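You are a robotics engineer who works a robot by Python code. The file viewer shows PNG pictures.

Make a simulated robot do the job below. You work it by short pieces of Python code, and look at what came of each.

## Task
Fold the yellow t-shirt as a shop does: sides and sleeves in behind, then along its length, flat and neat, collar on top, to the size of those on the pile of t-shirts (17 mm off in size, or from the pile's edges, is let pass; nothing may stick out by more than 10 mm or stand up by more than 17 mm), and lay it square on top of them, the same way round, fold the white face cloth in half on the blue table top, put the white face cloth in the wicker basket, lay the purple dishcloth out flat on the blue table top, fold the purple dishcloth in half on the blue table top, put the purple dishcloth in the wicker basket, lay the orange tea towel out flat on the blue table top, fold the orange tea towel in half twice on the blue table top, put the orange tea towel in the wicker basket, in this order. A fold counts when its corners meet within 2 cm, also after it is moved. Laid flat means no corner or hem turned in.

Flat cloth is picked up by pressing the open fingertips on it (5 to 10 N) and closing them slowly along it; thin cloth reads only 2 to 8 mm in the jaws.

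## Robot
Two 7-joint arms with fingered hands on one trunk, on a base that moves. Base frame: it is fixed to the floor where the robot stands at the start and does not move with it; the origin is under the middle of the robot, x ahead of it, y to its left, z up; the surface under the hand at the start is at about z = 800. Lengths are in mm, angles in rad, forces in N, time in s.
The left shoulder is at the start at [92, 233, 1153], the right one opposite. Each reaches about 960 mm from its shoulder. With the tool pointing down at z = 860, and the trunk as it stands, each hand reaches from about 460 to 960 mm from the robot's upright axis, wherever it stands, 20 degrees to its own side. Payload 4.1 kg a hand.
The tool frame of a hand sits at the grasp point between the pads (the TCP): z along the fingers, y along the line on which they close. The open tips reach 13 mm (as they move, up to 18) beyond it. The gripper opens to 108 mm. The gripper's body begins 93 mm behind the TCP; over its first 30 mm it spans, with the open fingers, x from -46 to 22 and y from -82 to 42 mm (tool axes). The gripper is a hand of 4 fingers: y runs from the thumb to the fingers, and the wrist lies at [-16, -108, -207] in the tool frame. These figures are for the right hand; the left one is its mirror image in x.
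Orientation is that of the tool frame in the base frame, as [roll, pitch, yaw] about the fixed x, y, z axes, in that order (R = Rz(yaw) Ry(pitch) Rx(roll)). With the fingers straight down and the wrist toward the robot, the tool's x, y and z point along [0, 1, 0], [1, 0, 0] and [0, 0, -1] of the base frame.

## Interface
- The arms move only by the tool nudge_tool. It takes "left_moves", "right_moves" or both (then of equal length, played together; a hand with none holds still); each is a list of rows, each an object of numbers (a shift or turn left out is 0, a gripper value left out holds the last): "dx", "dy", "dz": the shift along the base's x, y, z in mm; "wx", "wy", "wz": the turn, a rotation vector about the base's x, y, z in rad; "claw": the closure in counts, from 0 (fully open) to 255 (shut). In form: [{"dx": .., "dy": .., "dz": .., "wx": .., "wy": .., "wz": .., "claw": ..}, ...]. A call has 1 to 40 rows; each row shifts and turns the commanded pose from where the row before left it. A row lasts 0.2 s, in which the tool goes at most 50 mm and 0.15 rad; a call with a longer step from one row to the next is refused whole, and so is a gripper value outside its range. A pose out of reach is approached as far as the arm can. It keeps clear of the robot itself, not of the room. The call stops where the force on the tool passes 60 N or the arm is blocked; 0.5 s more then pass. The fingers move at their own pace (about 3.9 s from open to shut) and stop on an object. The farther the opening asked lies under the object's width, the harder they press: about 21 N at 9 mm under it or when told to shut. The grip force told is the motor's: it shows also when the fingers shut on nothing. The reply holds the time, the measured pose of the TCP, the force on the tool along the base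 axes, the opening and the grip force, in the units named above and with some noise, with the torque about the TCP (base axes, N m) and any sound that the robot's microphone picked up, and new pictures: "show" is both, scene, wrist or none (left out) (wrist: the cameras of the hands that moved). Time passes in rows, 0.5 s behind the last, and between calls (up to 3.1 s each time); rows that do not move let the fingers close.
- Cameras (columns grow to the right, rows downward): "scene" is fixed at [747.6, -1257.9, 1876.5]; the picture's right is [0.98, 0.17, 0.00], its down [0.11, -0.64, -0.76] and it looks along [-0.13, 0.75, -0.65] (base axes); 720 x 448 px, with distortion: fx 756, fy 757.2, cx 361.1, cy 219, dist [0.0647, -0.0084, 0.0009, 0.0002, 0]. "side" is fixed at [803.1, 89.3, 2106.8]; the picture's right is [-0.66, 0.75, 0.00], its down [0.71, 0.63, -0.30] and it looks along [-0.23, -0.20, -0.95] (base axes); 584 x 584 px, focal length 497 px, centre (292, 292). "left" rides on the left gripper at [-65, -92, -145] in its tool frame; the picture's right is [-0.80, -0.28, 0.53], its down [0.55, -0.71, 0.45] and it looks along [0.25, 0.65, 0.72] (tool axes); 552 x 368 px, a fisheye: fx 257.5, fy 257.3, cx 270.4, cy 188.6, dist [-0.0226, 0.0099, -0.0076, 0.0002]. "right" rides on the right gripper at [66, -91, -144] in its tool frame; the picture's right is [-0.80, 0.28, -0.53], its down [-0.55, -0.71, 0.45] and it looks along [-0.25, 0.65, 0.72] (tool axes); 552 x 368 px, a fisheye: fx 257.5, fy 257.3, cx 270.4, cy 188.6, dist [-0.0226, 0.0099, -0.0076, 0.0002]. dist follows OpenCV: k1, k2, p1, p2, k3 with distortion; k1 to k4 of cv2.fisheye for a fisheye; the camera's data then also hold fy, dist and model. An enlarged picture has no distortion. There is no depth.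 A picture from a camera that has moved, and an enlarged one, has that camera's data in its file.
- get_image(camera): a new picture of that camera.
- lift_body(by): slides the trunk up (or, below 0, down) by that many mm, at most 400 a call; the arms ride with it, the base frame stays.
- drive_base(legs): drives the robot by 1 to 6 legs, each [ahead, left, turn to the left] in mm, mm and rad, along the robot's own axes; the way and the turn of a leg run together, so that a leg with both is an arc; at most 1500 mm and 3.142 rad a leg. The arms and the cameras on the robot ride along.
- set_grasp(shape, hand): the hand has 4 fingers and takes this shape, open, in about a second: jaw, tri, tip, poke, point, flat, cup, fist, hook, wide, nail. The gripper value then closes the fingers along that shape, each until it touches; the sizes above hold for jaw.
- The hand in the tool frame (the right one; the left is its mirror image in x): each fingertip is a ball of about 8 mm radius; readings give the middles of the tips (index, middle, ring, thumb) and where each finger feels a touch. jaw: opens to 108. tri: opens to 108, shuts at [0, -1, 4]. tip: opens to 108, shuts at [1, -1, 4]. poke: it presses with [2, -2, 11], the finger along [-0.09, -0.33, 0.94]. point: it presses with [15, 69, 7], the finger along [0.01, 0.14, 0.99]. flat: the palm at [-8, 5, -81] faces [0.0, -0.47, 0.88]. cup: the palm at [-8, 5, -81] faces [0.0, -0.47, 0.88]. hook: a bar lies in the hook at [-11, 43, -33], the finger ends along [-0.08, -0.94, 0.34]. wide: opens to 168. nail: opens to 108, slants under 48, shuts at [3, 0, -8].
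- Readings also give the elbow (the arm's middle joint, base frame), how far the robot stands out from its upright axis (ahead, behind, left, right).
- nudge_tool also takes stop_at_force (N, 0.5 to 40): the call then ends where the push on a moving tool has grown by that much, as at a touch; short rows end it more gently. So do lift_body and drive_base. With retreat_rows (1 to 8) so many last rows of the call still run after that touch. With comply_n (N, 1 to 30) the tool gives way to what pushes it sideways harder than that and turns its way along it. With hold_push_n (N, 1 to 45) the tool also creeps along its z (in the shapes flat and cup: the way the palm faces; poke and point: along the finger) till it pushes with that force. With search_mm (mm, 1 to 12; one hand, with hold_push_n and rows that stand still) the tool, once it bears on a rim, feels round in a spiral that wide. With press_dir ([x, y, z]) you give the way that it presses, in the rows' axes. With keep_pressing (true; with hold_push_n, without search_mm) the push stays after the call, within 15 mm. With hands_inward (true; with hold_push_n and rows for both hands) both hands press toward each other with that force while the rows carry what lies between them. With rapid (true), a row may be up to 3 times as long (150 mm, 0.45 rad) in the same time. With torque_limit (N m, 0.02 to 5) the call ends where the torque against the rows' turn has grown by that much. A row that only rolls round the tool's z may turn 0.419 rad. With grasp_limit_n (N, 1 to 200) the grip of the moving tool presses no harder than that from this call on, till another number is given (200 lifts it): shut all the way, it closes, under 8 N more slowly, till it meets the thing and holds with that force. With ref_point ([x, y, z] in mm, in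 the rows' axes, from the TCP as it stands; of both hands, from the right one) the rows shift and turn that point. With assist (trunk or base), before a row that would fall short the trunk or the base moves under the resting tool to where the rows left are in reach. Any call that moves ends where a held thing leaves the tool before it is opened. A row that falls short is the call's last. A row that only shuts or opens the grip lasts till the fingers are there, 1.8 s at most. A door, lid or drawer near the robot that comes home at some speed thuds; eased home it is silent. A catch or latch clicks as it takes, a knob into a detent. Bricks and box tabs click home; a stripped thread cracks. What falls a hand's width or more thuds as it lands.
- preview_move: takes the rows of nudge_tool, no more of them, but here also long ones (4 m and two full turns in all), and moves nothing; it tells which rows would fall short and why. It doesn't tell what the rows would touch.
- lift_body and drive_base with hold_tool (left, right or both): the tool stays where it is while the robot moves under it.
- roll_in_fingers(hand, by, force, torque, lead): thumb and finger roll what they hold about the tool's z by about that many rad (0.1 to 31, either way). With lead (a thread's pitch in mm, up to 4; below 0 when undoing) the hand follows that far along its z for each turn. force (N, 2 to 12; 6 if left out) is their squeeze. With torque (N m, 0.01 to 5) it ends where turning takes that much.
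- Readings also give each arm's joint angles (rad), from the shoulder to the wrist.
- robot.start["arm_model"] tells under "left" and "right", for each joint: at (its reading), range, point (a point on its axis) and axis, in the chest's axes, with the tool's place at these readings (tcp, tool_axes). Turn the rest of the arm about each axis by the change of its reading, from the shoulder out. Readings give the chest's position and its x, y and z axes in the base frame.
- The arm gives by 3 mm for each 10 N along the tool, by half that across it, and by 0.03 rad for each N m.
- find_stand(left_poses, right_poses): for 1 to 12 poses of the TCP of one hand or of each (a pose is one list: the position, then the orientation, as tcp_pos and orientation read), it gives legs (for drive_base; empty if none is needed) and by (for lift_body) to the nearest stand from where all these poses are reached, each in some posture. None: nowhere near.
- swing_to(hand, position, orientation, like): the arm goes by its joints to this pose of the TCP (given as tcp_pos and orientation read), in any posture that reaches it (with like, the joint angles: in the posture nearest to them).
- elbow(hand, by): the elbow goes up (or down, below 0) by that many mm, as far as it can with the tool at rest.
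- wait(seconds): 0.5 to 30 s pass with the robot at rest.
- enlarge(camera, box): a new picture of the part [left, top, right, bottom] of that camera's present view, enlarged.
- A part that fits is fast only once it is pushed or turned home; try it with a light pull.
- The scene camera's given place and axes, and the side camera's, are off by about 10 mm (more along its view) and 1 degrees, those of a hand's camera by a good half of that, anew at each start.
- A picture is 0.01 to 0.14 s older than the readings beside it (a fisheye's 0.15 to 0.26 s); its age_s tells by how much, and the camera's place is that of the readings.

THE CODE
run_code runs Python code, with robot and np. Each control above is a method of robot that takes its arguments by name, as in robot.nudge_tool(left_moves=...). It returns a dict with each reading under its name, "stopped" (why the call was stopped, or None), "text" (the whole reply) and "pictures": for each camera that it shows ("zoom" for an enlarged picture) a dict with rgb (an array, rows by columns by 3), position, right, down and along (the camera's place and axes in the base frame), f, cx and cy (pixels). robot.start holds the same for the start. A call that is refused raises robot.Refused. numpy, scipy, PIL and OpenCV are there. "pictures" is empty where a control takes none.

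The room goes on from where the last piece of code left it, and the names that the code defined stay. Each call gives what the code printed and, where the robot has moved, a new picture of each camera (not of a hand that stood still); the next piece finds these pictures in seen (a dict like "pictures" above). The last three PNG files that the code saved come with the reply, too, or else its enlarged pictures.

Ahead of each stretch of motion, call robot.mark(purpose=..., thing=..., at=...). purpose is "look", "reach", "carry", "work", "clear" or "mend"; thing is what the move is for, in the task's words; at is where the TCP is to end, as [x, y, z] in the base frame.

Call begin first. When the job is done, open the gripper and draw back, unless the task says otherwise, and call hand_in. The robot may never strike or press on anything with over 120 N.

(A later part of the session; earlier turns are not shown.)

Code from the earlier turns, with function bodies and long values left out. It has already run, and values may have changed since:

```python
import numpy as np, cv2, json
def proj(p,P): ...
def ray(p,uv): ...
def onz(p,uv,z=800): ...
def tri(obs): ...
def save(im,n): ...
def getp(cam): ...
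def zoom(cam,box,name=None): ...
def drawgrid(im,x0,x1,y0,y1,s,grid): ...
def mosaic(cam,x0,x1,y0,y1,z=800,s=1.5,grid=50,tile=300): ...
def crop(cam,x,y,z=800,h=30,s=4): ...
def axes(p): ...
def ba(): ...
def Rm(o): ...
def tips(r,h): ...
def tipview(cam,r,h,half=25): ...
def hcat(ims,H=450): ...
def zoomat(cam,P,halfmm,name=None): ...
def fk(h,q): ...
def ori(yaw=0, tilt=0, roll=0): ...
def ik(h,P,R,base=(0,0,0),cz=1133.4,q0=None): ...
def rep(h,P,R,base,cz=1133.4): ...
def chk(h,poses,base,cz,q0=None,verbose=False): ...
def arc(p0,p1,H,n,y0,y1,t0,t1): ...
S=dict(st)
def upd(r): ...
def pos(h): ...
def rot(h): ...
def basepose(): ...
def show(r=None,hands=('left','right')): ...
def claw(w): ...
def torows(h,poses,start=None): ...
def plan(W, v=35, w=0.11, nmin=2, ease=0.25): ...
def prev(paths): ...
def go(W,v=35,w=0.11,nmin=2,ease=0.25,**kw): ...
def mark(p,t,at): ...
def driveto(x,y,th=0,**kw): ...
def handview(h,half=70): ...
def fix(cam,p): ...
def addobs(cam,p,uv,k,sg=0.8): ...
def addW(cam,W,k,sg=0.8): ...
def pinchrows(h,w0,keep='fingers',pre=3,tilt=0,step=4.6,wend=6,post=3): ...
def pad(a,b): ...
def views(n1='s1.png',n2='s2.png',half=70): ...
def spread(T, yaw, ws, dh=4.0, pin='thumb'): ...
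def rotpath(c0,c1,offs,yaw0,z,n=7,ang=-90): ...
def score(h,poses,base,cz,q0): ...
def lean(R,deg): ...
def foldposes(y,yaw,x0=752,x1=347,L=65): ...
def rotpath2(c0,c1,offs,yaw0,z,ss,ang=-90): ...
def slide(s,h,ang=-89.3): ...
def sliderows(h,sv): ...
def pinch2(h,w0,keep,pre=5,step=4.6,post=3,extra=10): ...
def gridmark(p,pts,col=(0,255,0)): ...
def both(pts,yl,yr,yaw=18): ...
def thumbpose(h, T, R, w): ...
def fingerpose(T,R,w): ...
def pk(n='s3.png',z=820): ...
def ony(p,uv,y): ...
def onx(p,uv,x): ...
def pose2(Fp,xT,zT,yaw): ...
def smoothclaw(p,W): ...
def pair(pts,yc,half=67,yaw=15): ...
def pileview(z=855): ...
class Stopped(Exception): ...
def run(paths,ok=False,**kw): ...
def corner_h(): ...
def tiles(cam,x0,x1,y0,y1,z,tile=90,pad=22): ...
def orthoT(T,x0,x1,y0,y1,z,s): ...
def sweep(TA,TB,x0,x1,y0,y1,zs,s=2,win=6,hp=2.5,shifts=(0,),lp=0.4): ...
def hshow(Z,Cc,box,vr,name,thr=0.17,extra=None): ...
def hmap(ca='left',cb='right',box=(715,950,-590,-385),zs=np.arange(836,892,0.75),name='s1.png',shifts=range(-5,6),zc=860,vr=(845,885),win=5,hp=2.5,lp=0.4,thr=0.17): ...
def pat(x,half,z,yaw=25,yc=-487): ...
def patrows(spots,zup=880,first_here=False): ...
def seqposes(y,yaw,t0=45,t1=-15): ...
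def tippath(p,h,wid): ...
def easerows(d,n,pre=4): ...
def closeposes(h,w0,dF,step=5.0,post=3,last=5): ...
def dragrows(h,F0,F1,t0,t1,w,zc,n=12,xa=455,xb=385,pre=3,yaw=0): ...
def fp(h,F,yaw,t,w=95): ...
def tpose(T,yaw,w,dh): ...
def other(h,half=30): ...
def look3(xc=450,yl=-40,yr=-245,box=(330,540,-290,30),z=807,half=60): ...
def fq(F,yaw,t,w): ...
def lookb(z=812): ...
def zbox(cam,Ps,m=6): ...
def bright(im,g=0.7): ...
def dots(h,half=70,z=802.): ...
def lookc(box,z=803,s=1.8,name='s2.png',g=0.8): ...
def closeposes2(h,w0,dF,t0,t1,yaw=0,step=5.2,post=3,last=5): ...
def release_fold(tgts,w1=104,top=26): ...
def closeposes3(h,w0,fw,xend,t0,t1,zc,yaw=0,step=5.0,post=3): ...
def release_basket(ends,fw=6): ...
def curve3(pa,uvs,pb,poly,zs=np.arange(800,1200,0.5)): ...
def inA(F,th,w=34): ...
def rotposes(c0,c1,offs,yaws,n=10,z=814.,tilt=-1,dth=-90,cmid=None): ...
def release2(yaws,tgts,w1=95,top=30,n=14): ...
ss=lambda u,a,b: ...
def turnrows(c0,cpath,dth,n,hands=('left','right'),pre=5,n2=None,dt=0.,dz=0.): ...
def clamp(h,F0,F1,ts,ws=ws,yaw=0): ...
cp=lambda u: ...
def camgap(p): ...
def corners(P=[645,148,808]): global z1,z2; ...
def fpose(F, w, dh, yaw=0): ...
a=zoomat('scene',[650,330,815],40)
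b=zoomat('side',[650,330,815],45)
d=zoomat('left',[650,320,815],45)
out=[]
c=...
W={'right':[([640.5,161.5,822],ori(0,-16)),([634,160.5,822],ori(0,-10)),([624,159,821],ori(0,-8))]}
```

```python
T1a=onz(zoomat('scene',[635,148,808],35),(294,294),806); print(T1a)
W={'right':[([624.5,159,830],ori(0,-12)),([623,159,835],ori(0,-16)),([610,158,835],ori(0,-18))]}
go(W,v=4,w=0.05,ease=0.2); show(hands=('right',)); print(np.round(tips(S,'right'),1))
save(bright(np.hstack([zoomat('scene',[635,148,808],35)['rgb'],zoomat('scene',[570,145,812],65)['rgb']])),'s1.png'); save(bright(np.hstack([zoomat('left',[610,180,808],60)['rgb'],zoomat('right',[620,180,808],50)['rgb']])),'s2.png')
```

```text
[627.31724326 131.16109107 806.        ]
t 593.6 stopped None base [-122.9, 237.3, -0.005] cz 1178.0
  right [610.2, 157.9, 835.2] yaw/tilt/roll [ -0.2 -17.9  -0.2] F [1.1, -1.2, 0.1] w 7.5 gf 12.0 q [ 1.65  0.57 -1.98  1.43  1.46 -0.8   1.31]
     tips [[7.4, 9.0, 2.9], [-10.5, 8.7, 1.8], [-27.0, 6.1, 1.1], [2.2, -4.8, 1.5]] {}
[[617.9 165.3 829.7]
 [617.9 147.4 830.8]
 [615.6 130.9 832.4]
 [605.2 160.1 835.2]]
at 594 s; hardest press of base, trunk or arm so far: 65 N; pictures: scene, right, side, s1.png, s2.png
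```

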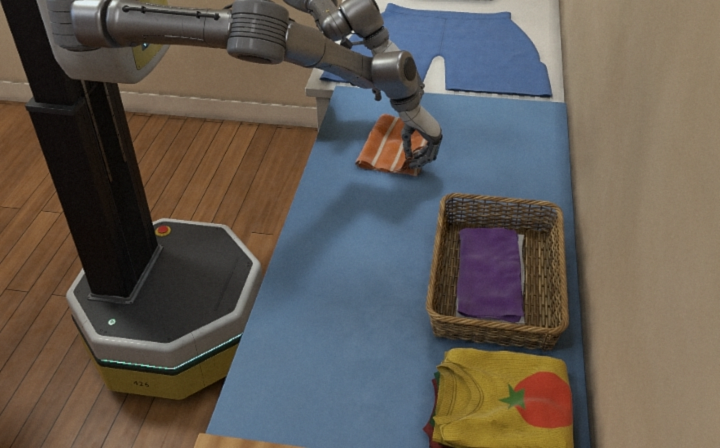

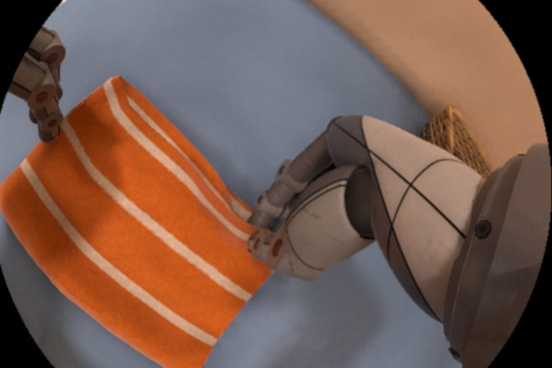

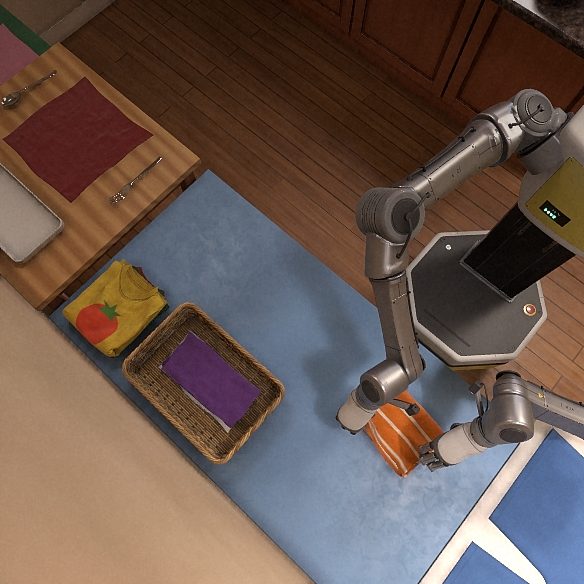

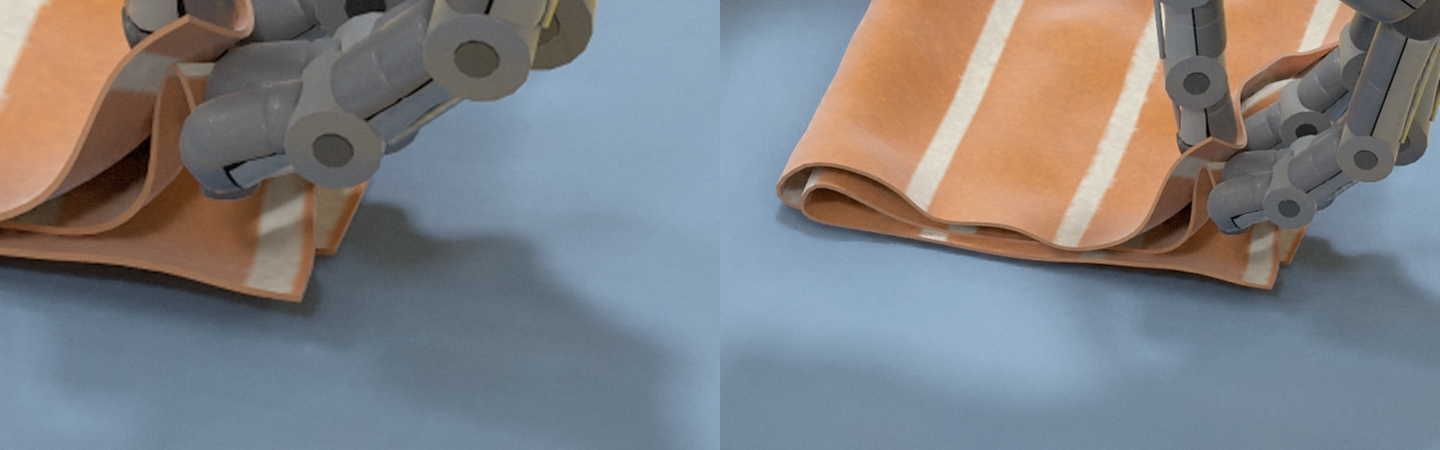

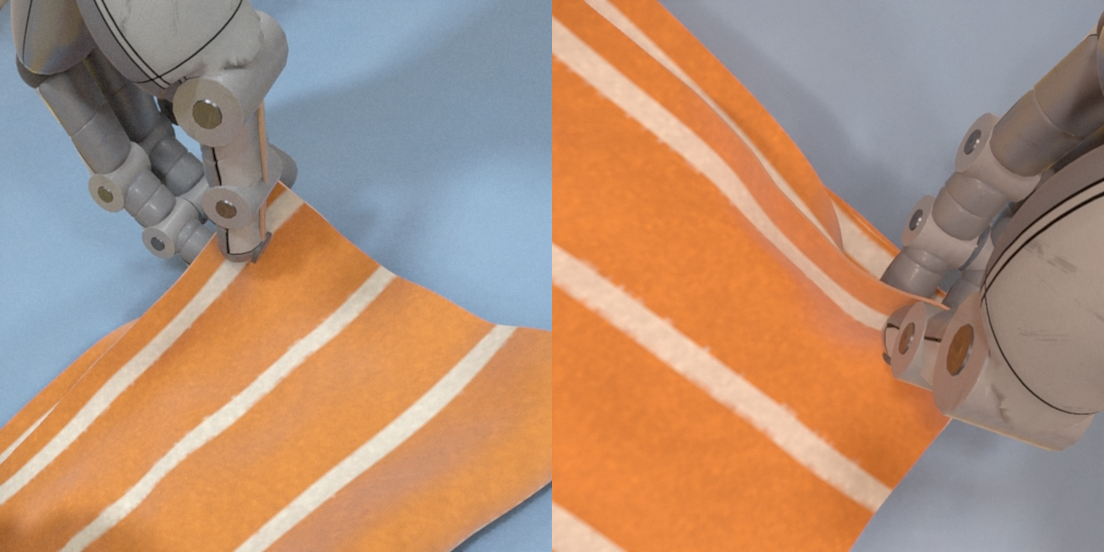

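```python
zz=zoomat('scene',[635,148,808],35); print('T1',onz(zz,(302,300),806),'B1',onz(zz,(333,254),802))
W={'right':[([607,157.5,831],ori(0,-17)),([607,157,825],ori(0,-14))]}
go(W,v=2.5,w=0.05,ease=0.2); show(hands=('right',)); print(np.round(tips(S,'right'),1))
save(bright(np.hstack([zoomat('scene',[615,148,808],40)['rgb'],zoomat('scene',[570,145,812],65)['rgb']])),'s1.png'); save(bright(np.hstack([zoomat('left',[610,180,808],60)['rgb'],zoomat('right',[620,180,808],50)['rgb']])),'s2.png')
```

```text
T1 [628.69861923 129.83747962 806.        ] B1 [631.67167174 147.46133069 802.        ]
t 595.3 stopped None base [-122.9, 237.3, -0.005] cz 1178.0
  right [606.5, 157.2, 824.9] yaw/tilt/roll [  0.  -13.9   0.3] F [-0.7, -1.0, 1.3] w 7.5 gf 12.1 q [ 1.63  0.6  -2.02  1.5   1.28 -0.75  1.47]
     tips [[7.4, 9.0, 2.9], [-10.5, 8.7, 1.8], [-27.0, 6.1, 1.1], [2.2, -4.8, 1.5]] {}
[[614.5 164.6 820. ]
 [614.5 146.7 821. ]
 [612.1 130.2 822.2]
 [601.5 159.4 824.6]]
at 595 s; hardest press of base, trunk or arm so far: 65 N; pictures: scene, right, side, s1.png, s2.png
```

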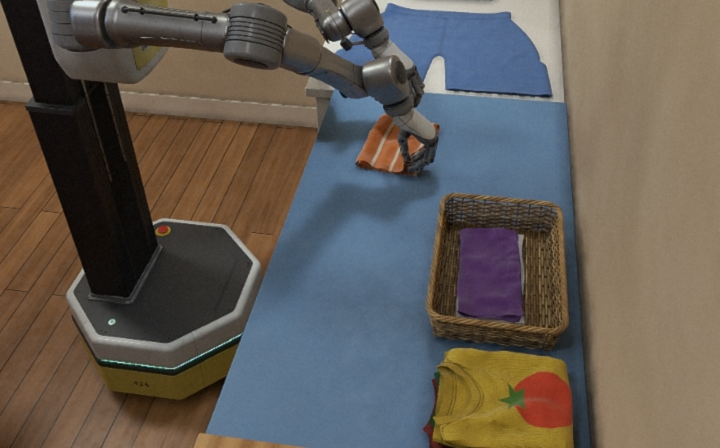

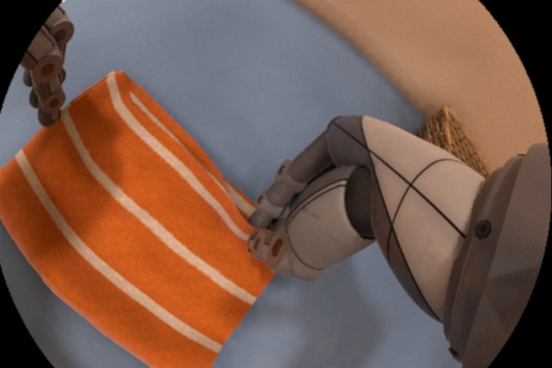

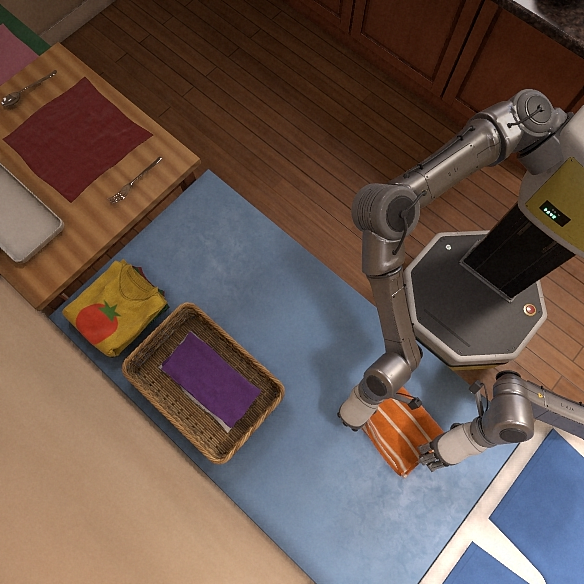

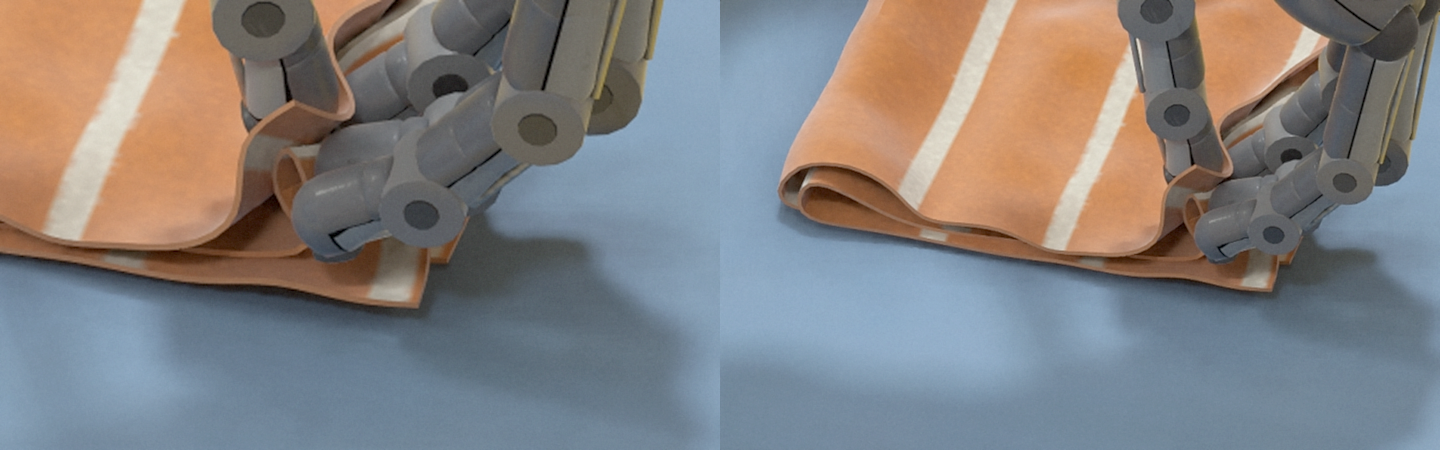

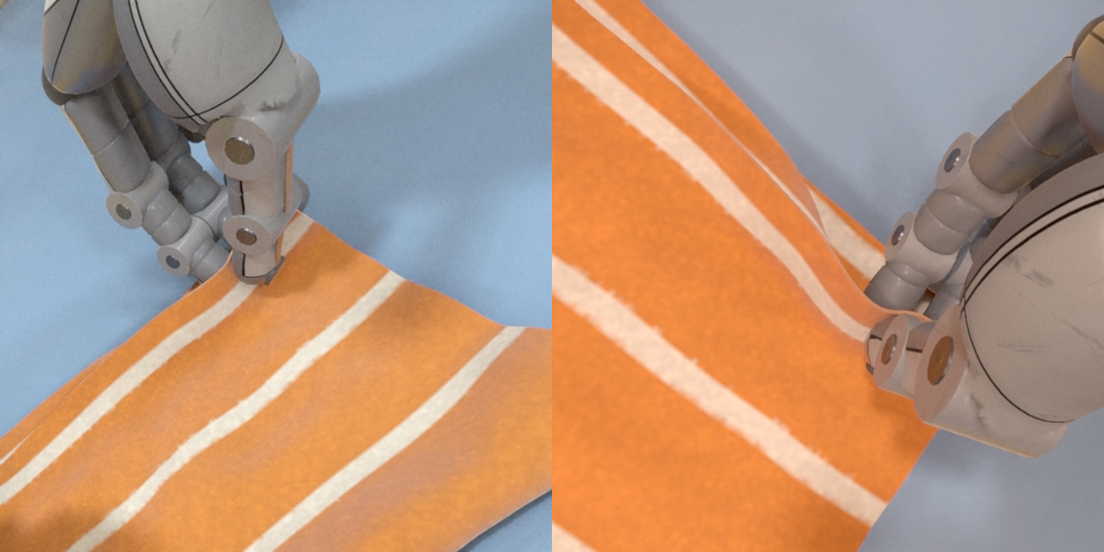

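```python
W={'right':[([600,157.5,824.5],ori(0,-11))]}
go(W,v=2,w=0.05,ease=0.2); show(hands=('right',)); print(np.round(tips(S,'right'),1))
save(bright(np.hstack([zoomat('scene',[615,148,808],40)['rgb'],zoomat('scene',[570,145,812],65)['rgb']])),'s1.png'); save(bright(np.hstack([zoomat('left',[610,180,808],60)['rgb'],zoomat('right',[620,180,808],50)['rgb']])),'s2.png')
```

```text
t 596.8 stopped None base [-122.9, 237.3, -0.005] cz 1178.0
  right [600.2, 157.3, 824.2] yaw/tilt/roll [  0.3 -11.3  -0.1] F [1.2, -1.2, -0.2] w 7.5 gf 12.6 q [ 1.63  0.62 -2.03  1.57  1.15 -0.76  1.58]
     tips [[7.4, 9.0, 2.9], [-10.5, 8.7, 1.8], [-27.0, 6.1, 1.1], [2.2, -4.8, 1.5]] {}
[[608.4 164.7 819.6]
 [608.4 146.8 820.7]
 [606.1 130.3 822. ]
 [595.2 159.5 823.7]]
at 597 s; hardest press of base, trunk or arm so far: 65 N; pictures: scene, right, side, s1.png, s2.png
```

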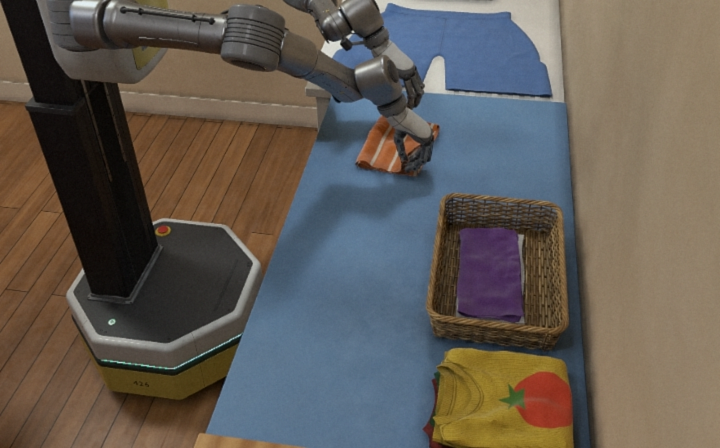

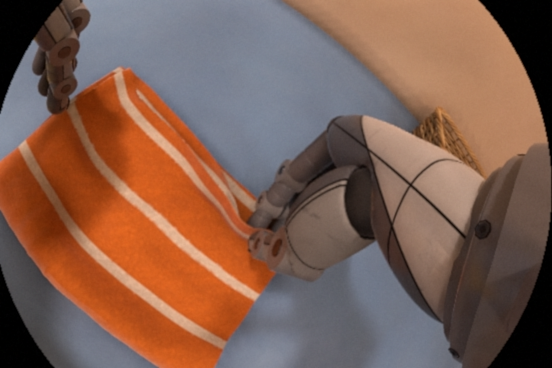

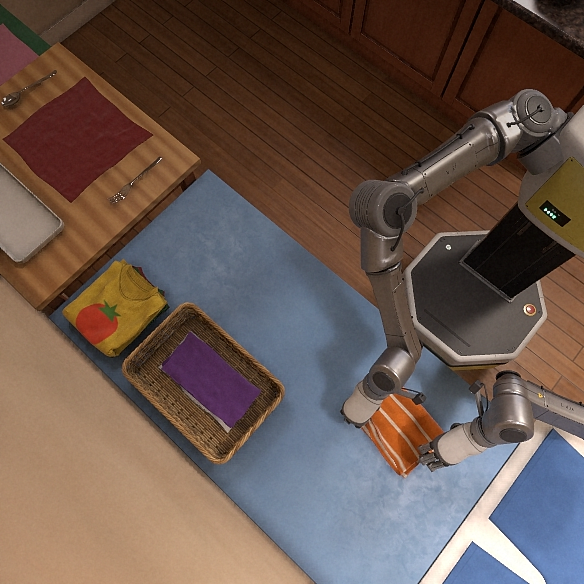

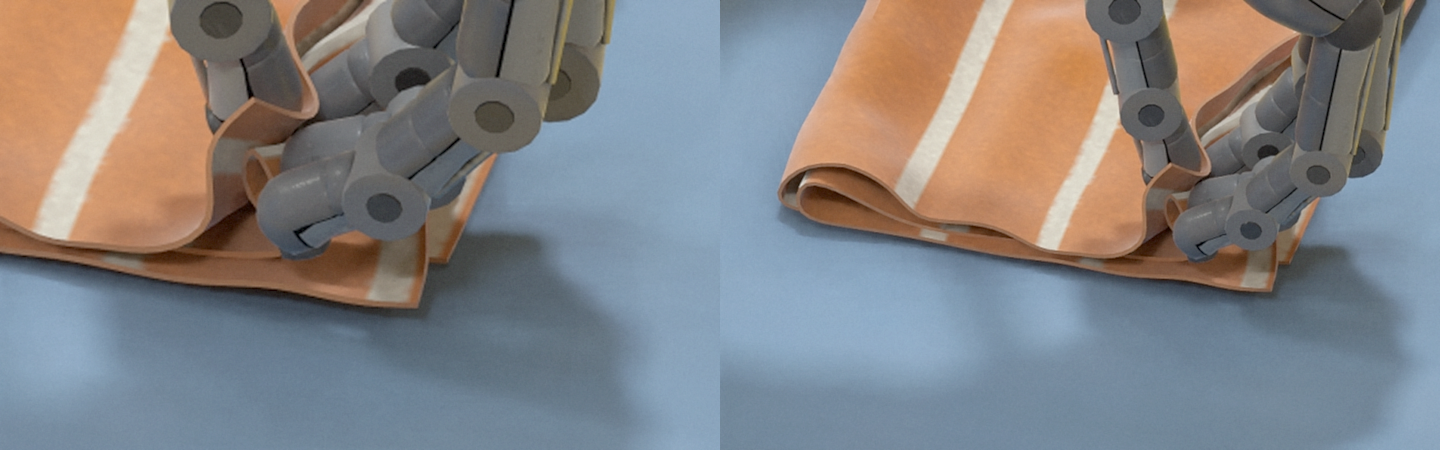

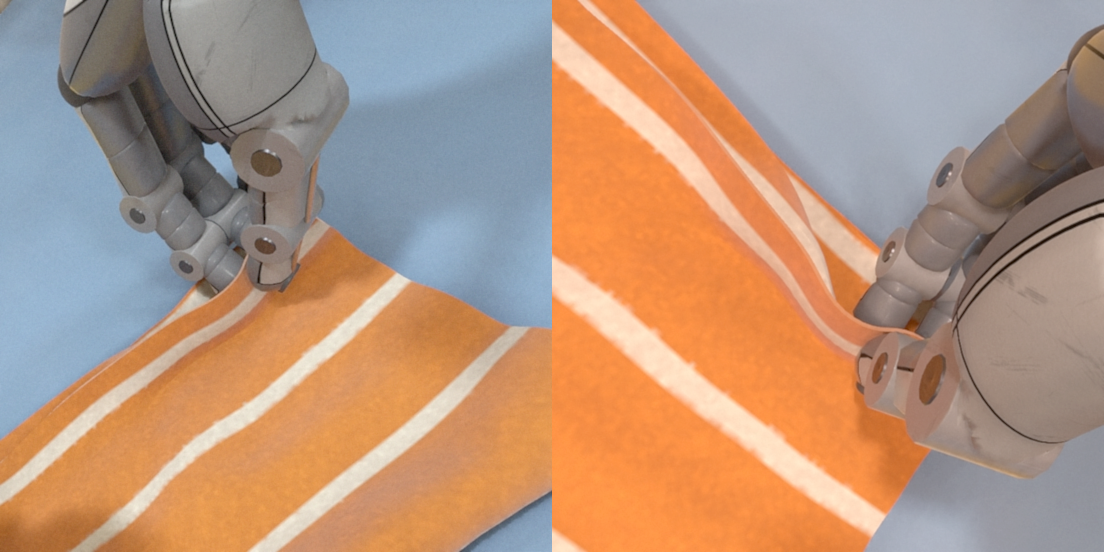

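```python
import inspect
show()
corners([620,150,812])
a=zoomat('scene',[570,240,810],150); b=zoomat('side',[570,240,810],170); save(bright(hcat([a['rgb'],b['rgb']])),'s2.png')
r=getp('right'); l=getp('left'); save(hcat([r['rgb'],l['rgb']]),'s3.png')
```

```text
t 596.8 stopped None base [-122.9, 237.3, -0.005] cz 1178.0
  left [543.1, 338.9, 865.1] yaw/tilt/roll [-15.2  -4.2   0. ] F [-1.4, 1.2, 0.5] w 70.0 gf 0.1 q [ 0.86  0.64 -0.91  1.87  0.64 -1.42  0.92]
     tips [[-9.3, 42.1, 5.2], [8.9, 42.0, 5.0], [27.7, 42.9, 1.0], [4.2, -42.5, 2.9]] {}
  right [600.2, 157.3, 824.2] yaw/tilt/roll [  0.3 -11.3  -0.1] F [1.2, -1.2, -0.2] w 7.5 gf 12.6 q [ 1.63  0.62 -2.03  1.57  1.15 -0.76  1.58]
     tips [[7.4, 9.0, 2.9], [-10.5, 8.7, 1.8], [-27.0, 6.1, 1.1], [2.2, -4.8, 1.5]] {}
at 597 s; hardest press of base, trunk or arm so far: 65 N; pictures: s1.png, s2.png, s3.png
```

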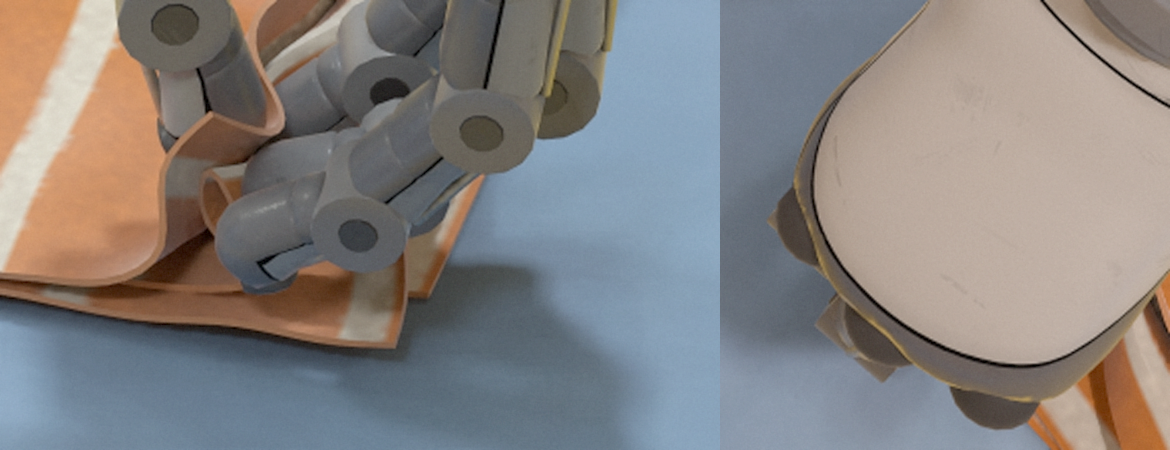

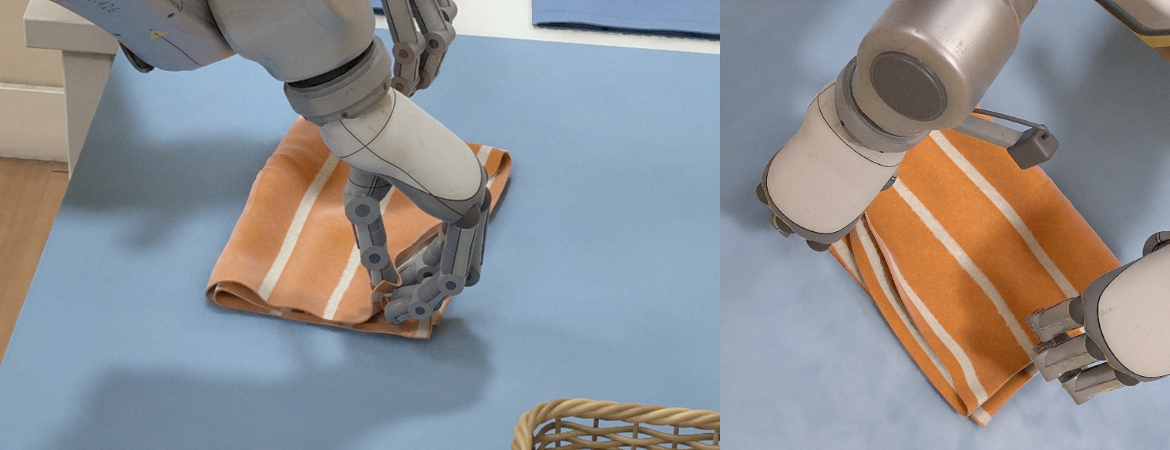

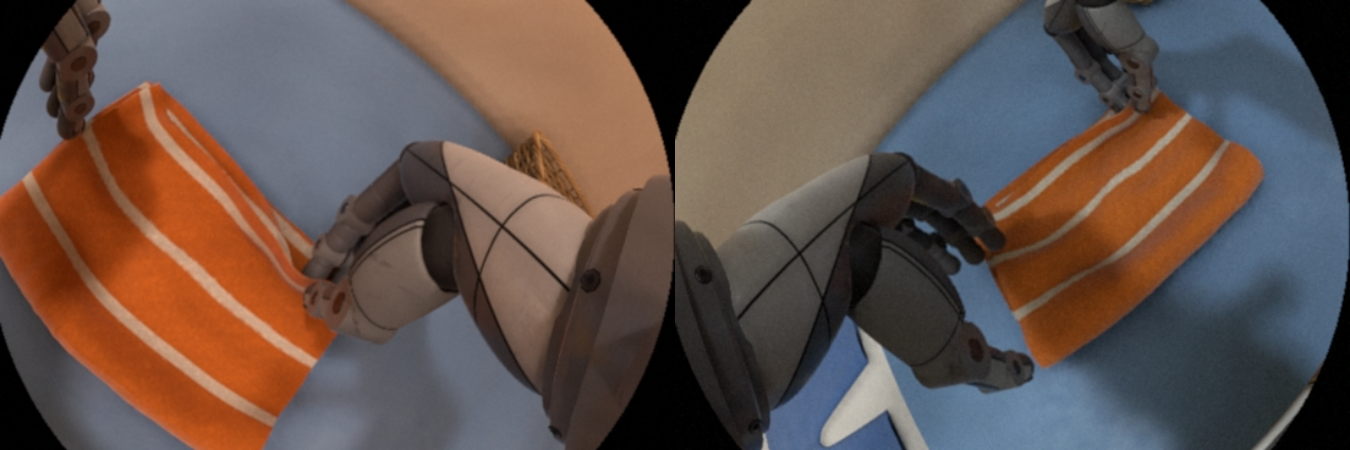

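```python
T=pos('right')+rot('right')@[0,-(3+8),3]
print(T, tips(S,'right'))
out=[]
for w,t,dz in zip([10,15,20,26,32,38,44,50,50],[-11,-9,-7,-5,-3,-2,-1,0,0],[0,0,0.5,1,2,3,5,7,8]):
    out.append(thumbpose('right',T+[-0.15*dz,0,dz],ori(0,t),w))
p={'right':out}
print(tippath(p,'right',8))
mark('clear','orange tea towel',out[-1][0])
run(p); show(hands=('right',))
corners([620,150,812])
```

```text
[588.82527192 157.23924463 823.41777893] [[608.41701005 164.73362358 819.57485284]
 [608.43192216 146.83576963 820.74813957]
 [606.10580977 130.3258684  821.97792099]
 [595.18755949 159.47288498 823.66707316]]
[[614. 817. 589. 824.]
 [619. 818. 589. 824.]
 [624. 819. 589. 825.]
 [630. 820. 589. 825.]
 [637. 822. 588. 826.]
 [642. 824. 588. 827.]
 [648. 826. 588. 829.]
 [654. 829. 588. 831.]
 [654. 830. 588. 832.]]
t 599.1 stopped None base [-122.9, 237.3, -0.005] cz 1177.5
  right [621.2, 156.6, 834.5] yaw/tilt/roll [-0.2  0.2 -0.2] F [-0.3, -1.9, -0.6] w 48.6 gf 0.1 q [ 1.59  0.65 -2.02  1.61  0.78 -0.8   1.83]
     tips [[8.5, 32.6, 4.3], [-10.9, 32.0, 3.7], [-26.6, 33.4, 0.2], [-2.9, -33.4, 2.7]] {}
at 599 s; hardest press of base, trunk or arm so far: 65 N; pictures: scene, right, side, s1.png
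```

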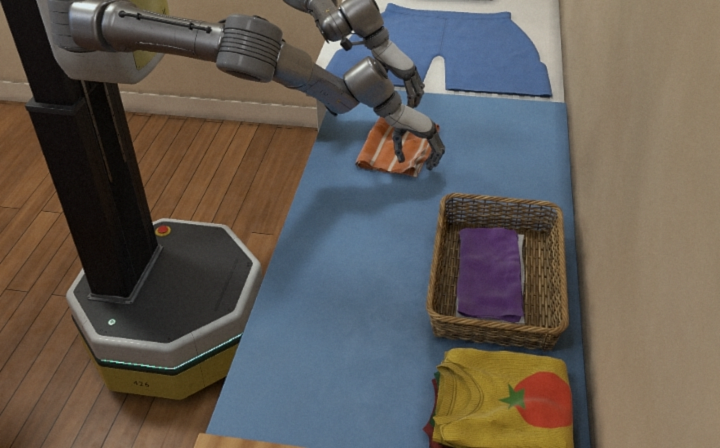

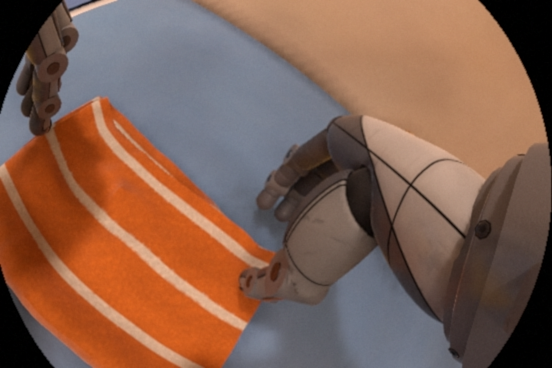

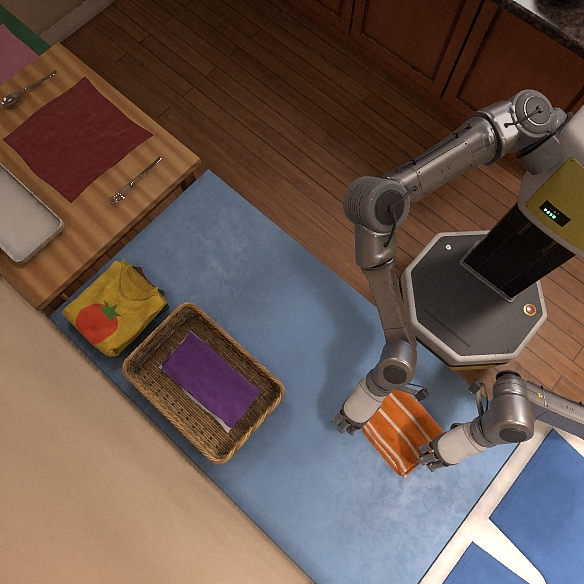

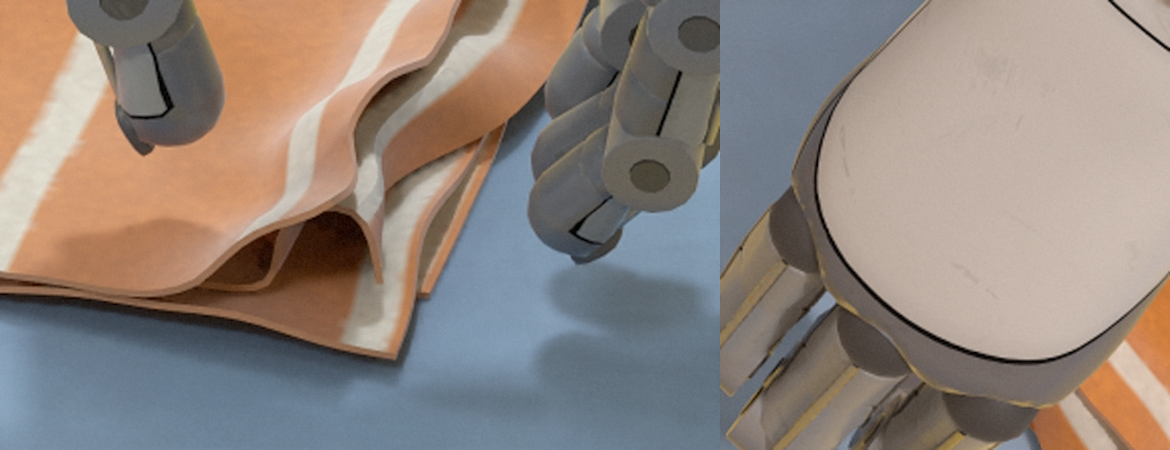

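```python
P=[618,145,810]
z1=zoomat('scene',P,28); zl=zoomat('left',P,45); zr=zoomat('right',P,45)
save(bright(z1['rgb']),'s1.png'); save(bright(zl['rgb']),'s2.png'); save(bright(zr['rgb']),'s3.png')
print(z1['rgb'].shape, zl['rgb'].shape, zr['rgb'].shape, zl['position'], zr['position'])
```

```text
(450, 720, 3) (552, 552, 3) (552, 552, 3) [ 449.10620335  294.23509773 1016.44595718] [529.02417555 217.88746332 982.84748393]
at 599 s; hardest press of base, trunk or arm so far: 65 N; pictures: s1.png, s2.png, s3.png
```

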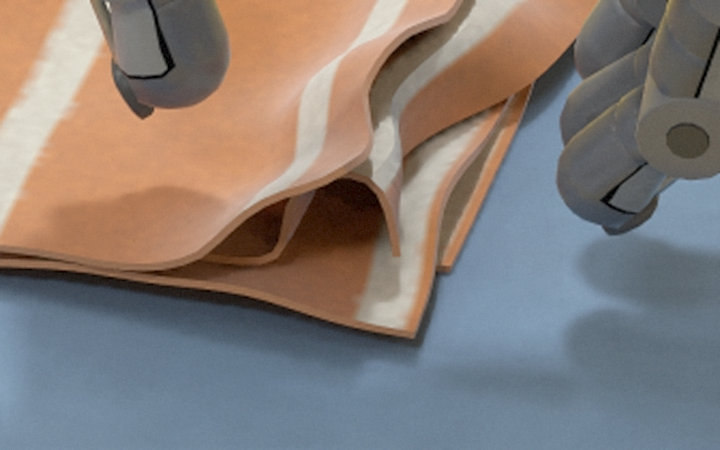

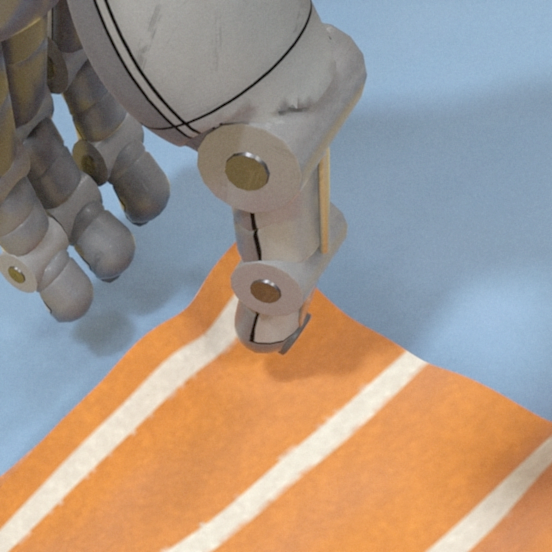

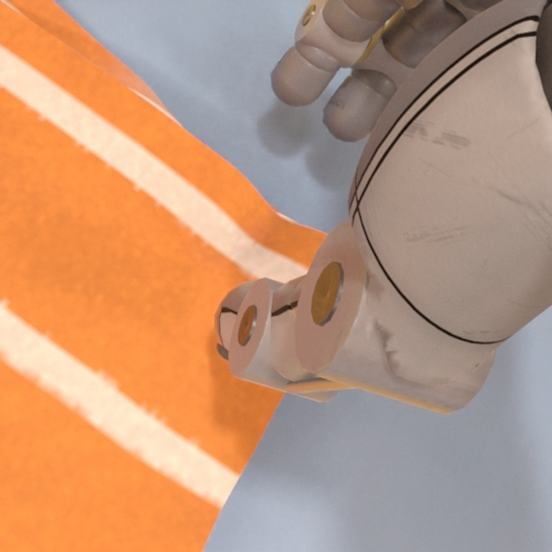

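```python
for n,uv,zs in [('T2 foot',(397,255),[805]),('T2 rear',(270,260),[805]),('T2 top',(350,178),[816,819,822]),('B2 c',(370,158),[818,821,824]),('T1',(415,336),[803,804]),('B1',(447,270),[801.5]),('B2 base',(170,267),[806]),('T2 hem a',(404,152),[805]),('T2 hem b',(520,92),[805])]:
    print(n,[np.round(onz(z1,uv,z),1) for z in zs])
print(onz(zl,(235,243),821), onz(zl,(235,243),824))
print(tri([(z1,(370,158)),(zl,(237,241))]))
```

```text
T2 foot [array([624. , 146.2, 805. ])]
T2 rear [array([605.8, 142.2, 805. ])]
T2 top [array([616.4, 149.2, 816. ]), array([616.8, 145.2, 819. ]), array([617.1, 141.1, 822. ])]
B2 c [array([619. , 151.8, 818. ]), array([619.3, 147.8, 821. ]), array([619.7, 143.7, 824. ])]
T1 [array([628.6, 129.8, 803. ]), array([628.7, 128.5, 804. ])]
B1 [array([631.3, 148.3, 801.5])]
B2 base [array([591.7, 137. , 806. ])]
T2 hem a [array([622.2, 171.5, 805. ])]
T2 hem b [array([637.6, 189.1, 805. ])]
[626.37013369 128.25209035 821.        ] [623.64921892 130.79984846 824.        ]
(array([619.61360937, 134.97544113, 829.76354987]), [np.float64(1.026075343796054), np.float64(1.0260753437961867)])
at 599 s; hardest press of base, trunk or arm so far: 65 N; pictures: none, as the robot has not moved
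```

```python
za=zoomat('scene',[520,140,810],34); zb=zoomat('scene',[600,140,810],34); zc=zoomat('scene',[645,260,810],70)
save(bright(za['rgb']),'s1.png'); save(bright(zb['rgb']),'s2.png'); save(bright(zc['rgb']),'s3.png')
```

```text
at 599 s; hardest press of base, trunk or arm so far: 65 N; pictures: s1.png, s2.png, s3.png
```

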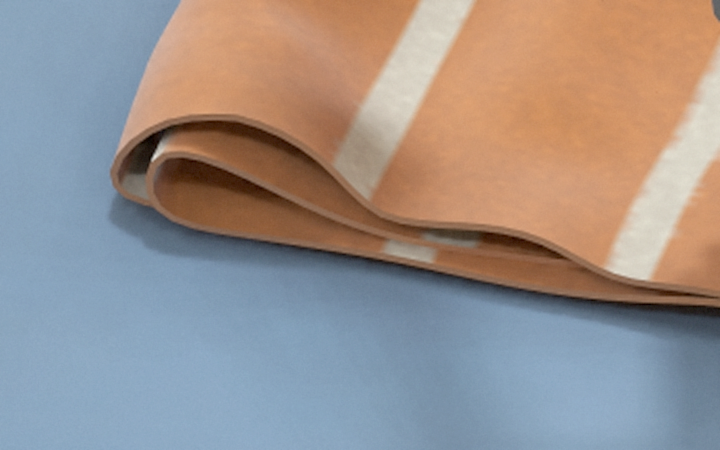

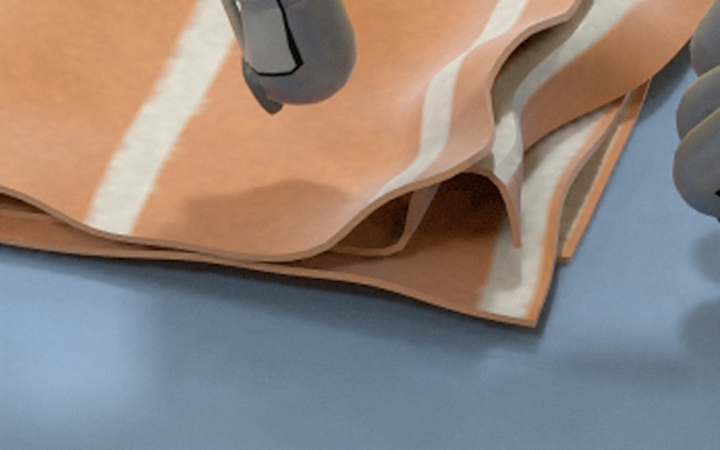

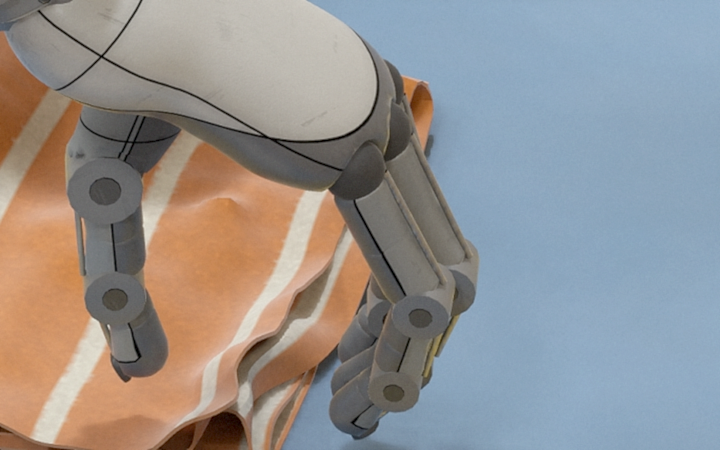

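```python
import linecache
ks=[k for k in linecache.cache if k.startswith('<')]
print(len(ks), ks[-5:], corners.__code__.co_filename)
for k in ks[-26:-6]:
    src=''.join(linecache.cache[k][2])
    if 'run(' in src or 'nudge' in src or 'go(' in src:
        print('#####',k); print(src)
```

```text
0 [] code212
at 599 s; hardest press of base, trunk or arm so far: 65 N; pictures: none, as the robot has not moved
```

```python
def ony(p,uv,y):
    d=ray(p,uv);o=np.array(p['position']);return o+d*(y-o[1])/d[1]
print('T1 edge',[np.round(onz(za,uv,803),1)[:2] for uv in [(200,230),(280,243),(400,262),(500,281),(600,297),(715,305)]])
print('B bottom',np.round(onz(za,(148,203),801),1))
B=[(148,203),(125,196),(114,178),(122,150),(150,127),(200,118),(250,122),(300,147),(340,177),(380,211),(430,223),(500,226),(550,242),(600,270),(660,283),(715,287)]
Tt=[(200,230),(170,218),(153,195),(152,172),(170,156),(200,156),(250,181),(300,205),(370,235),(440,250),(530,256),(600,272)]
for y in (142,146):
    c=np.array([ony(za,uv,y) for uv in B]); print('B',y,np.round(c[:,[0,2]],1).tolist(), np.linalg.norm(np.diff(c,axis=0),axis=1).sum())
for y in (139,142):
    c=np.array([ony(za,uv,y) for uv in Tt]); print('T',y,np.round(c[:,[0,2]],1).tolist(), np.linalg.norm(np.diff(c,axis=0),axis=1).sum())
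lookc((440,700,90,400),z=811,s=2,name='s3.png')
```

```text
T1 edge [array([495.4, 145.2]), array([508. , 143.8]), array([526.8, 141.8]), array([542.6, 139.3]), array([558.2, 137.6]), array([575.7, 138.3])]
B bottom [485.8 153.5 801. ]
B 142 [[488.0, 809.7], [484.4, 810.6], [482.8, 813.8], [484.1, 819.2], [488.5, 824.0], [496.2, 826.6], [503.9, 826.6], [511.5, 822.8], [517.6, 817.9], [523.8, 812.1], [531.4, 810.7], [542.2, 811.4], [549.8, 809.2], [557.5, 804.8], [566.7, 803.4], [575.2, 803.6]] 113.04908278978824
B 146 [[487.2, 806.7], [483.7, 807.6], [482.0, 810.8], [483.4, 816.2], [487.8, 821.0], [495.5, 823.6], [503.2, 823.7], [510.9, 819.8], [517.0, 814.9], [523.1, 809.1], [530.8, 807.7], [541.6, 808.4], [549.3, 806.2], [557.0, 801.8], [566.2, 800.3], [574.7, 800.5]] 113.37262765191348
T 139 [[496.5, 807.7], [491.9, 809.5], [489.3, 813.5], [489.2, 817.8], [492.1, 821.2], [496.7, 821.7], [504.3, 817.8], [512.0, 814.2], [522.7, 809.7], [533.4, 808.1], [547.2, 808.5], [557.9, 806.7]] 87.21916338400689
T 142 [[496.0, 805.4], [491.3, 807.2], [488.8, 811.3], [488.7, 815.6], [491.5, 818.9], [496.1, 819.4], [503.8, 815.6], [511.5, 811.9], [522.2, 807.4], [533.0, 805.8], [546.8, 806.2], [557.5, 804.4]] 87.4067811044033
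at 599 s; hardest press of base, trunk or arm so far: 65 N; pictures: s3.png
```

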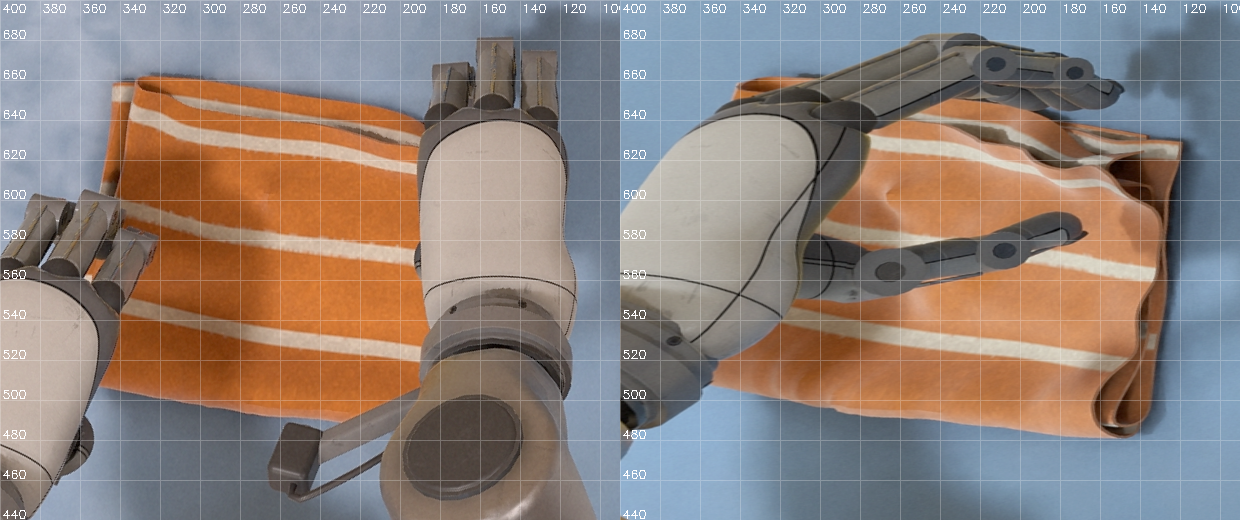

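```python
yaw=-5
R=ori(yaw,4); A=fingerpose([533,168,817.5],R,47)
print(A[0], A[0]+R@[0,-31.5,3])
W={'right':[(np.array([612,158,850.]),ori(-1,1)),(np.array([555,166,858.]),ori(-3,3)),(A[0]+[3,0,30],R),(A[0],R)]}
p=plan(W,v=20,ease=0.25); p['right']=[(P,Rr,claw(47)) for P,Rr,c in p['right']]
print(tippath(p,'right',47)); print(prev(p))
pl=[(pos('left'),rot('left'),None)]*len(p['right']); print(camgap({'left':pl,'right':p['right']}))
```

```text
[501.41834332 170.76303693 819.29292728] [470.32312384 173.48351613 814.1029062 ]
[[651. 836. 588. 837.]
 [645. 846. 582. 847.]
 [631. 851. 568. 851.]
 [613. 854. 550. 853.]
 [593. 855. 530. 854.]
 [573. 855. 510. 854.]
 [551. 853. 488. 851.]
 [537. 848. 474. 846.]
 [534. 837. 471. 835.]
 [533. 824. 470. 821.]
 [533. 818. 470. 815.]]
rows 11 every row is in reach
right fingertips at the last pose, as now bent (base frame): [[535.0, 177.0, 818.0], [532.0, 158.0, 818.0], [531.0, 141.0, 822.0], [468.0, 171.0, 814.0]]
None
[114. 106.  93.  79.  67.  62.  64.  70.  77.  85.  89.]
at 599 s; hardest press of base, trunk or arm so far: 65 N; pictures: scene, side
```

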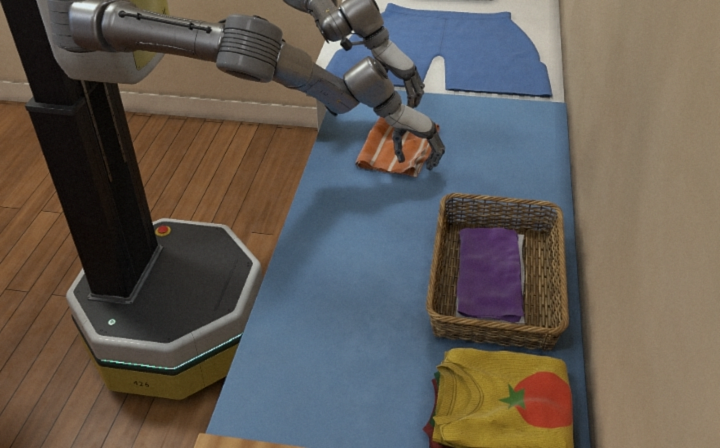

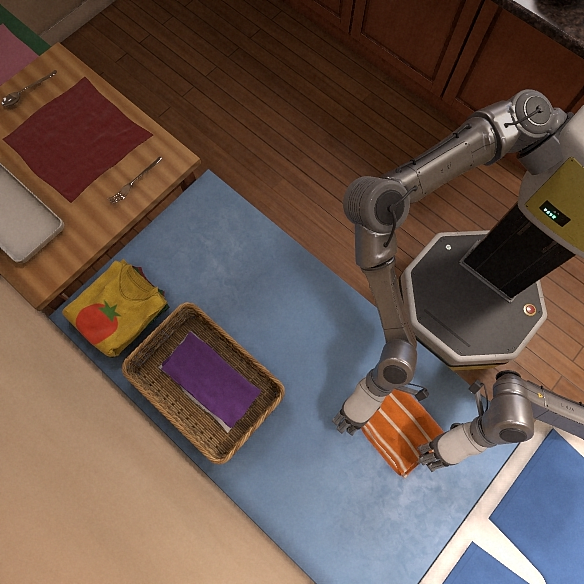

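```python
yaw=-2
R=ori(yaw,4); A=fingerpose([534,168,817.5],R,47)
W={'right':[(np.array([612,157,851.]),ori(3,1)),(np.array([555,162,859.]),ori(3,3)),(A[0]+[3,-1,30],ori(0,4)),(A[0],R)]}
p=plan(W,v=20,ease=0.25); p['right']=[(P,Rr,claw(47)) for P,Rr,c in p['right']]
pl=[(pos('left'),rot('left'),None)]*len(p['right']); print(camgap({'left':pl,'right':p['right']}))
mark('mend','orange tea towel',A[0]); run(p); show(hands=('right',)); print(np.round(tips(S,'right'),1))
corners([625,145,812]); save(bright(zoomat('scene',[510,150,812],36)['rgb']),'s2.png'); lookc((440,700,90,400),z=809,s=2,name='s3.png')
```

```text
[114. 108.  98.  86.  79.  76.  78.  82.  85.  91.  95.]
t 601.7 stopped None base [-122.9, 237.3, -0.005] cz 1178.4
  right [502.0, 169.0, 819.6] yaw/tilt/roll [-1.8  4.1  0.2] F [-0.3, 0.1, 1.0] w 47.3 gf 0.0 q [ 1.52  0.72 -2.02  2.    0.47 -1.13  2.16]
     tips [[8.3, 30.7, 3.8], [-9.8, 30.7, 4.2], [-26.3, 31.3, -0.7], [-2.8, -31.0, 2.6]] {}
[[533.1 176.4 818. ]
 [532.6 158.3 817.6]
 [532.3 141.7 822.4]
 [471.2 167.2 814.8]]
at 602 s; hardest press of base, trunk or arm so far: 65 N; pictures: scene, right, side, s1.png, s2.png, s3.png
```

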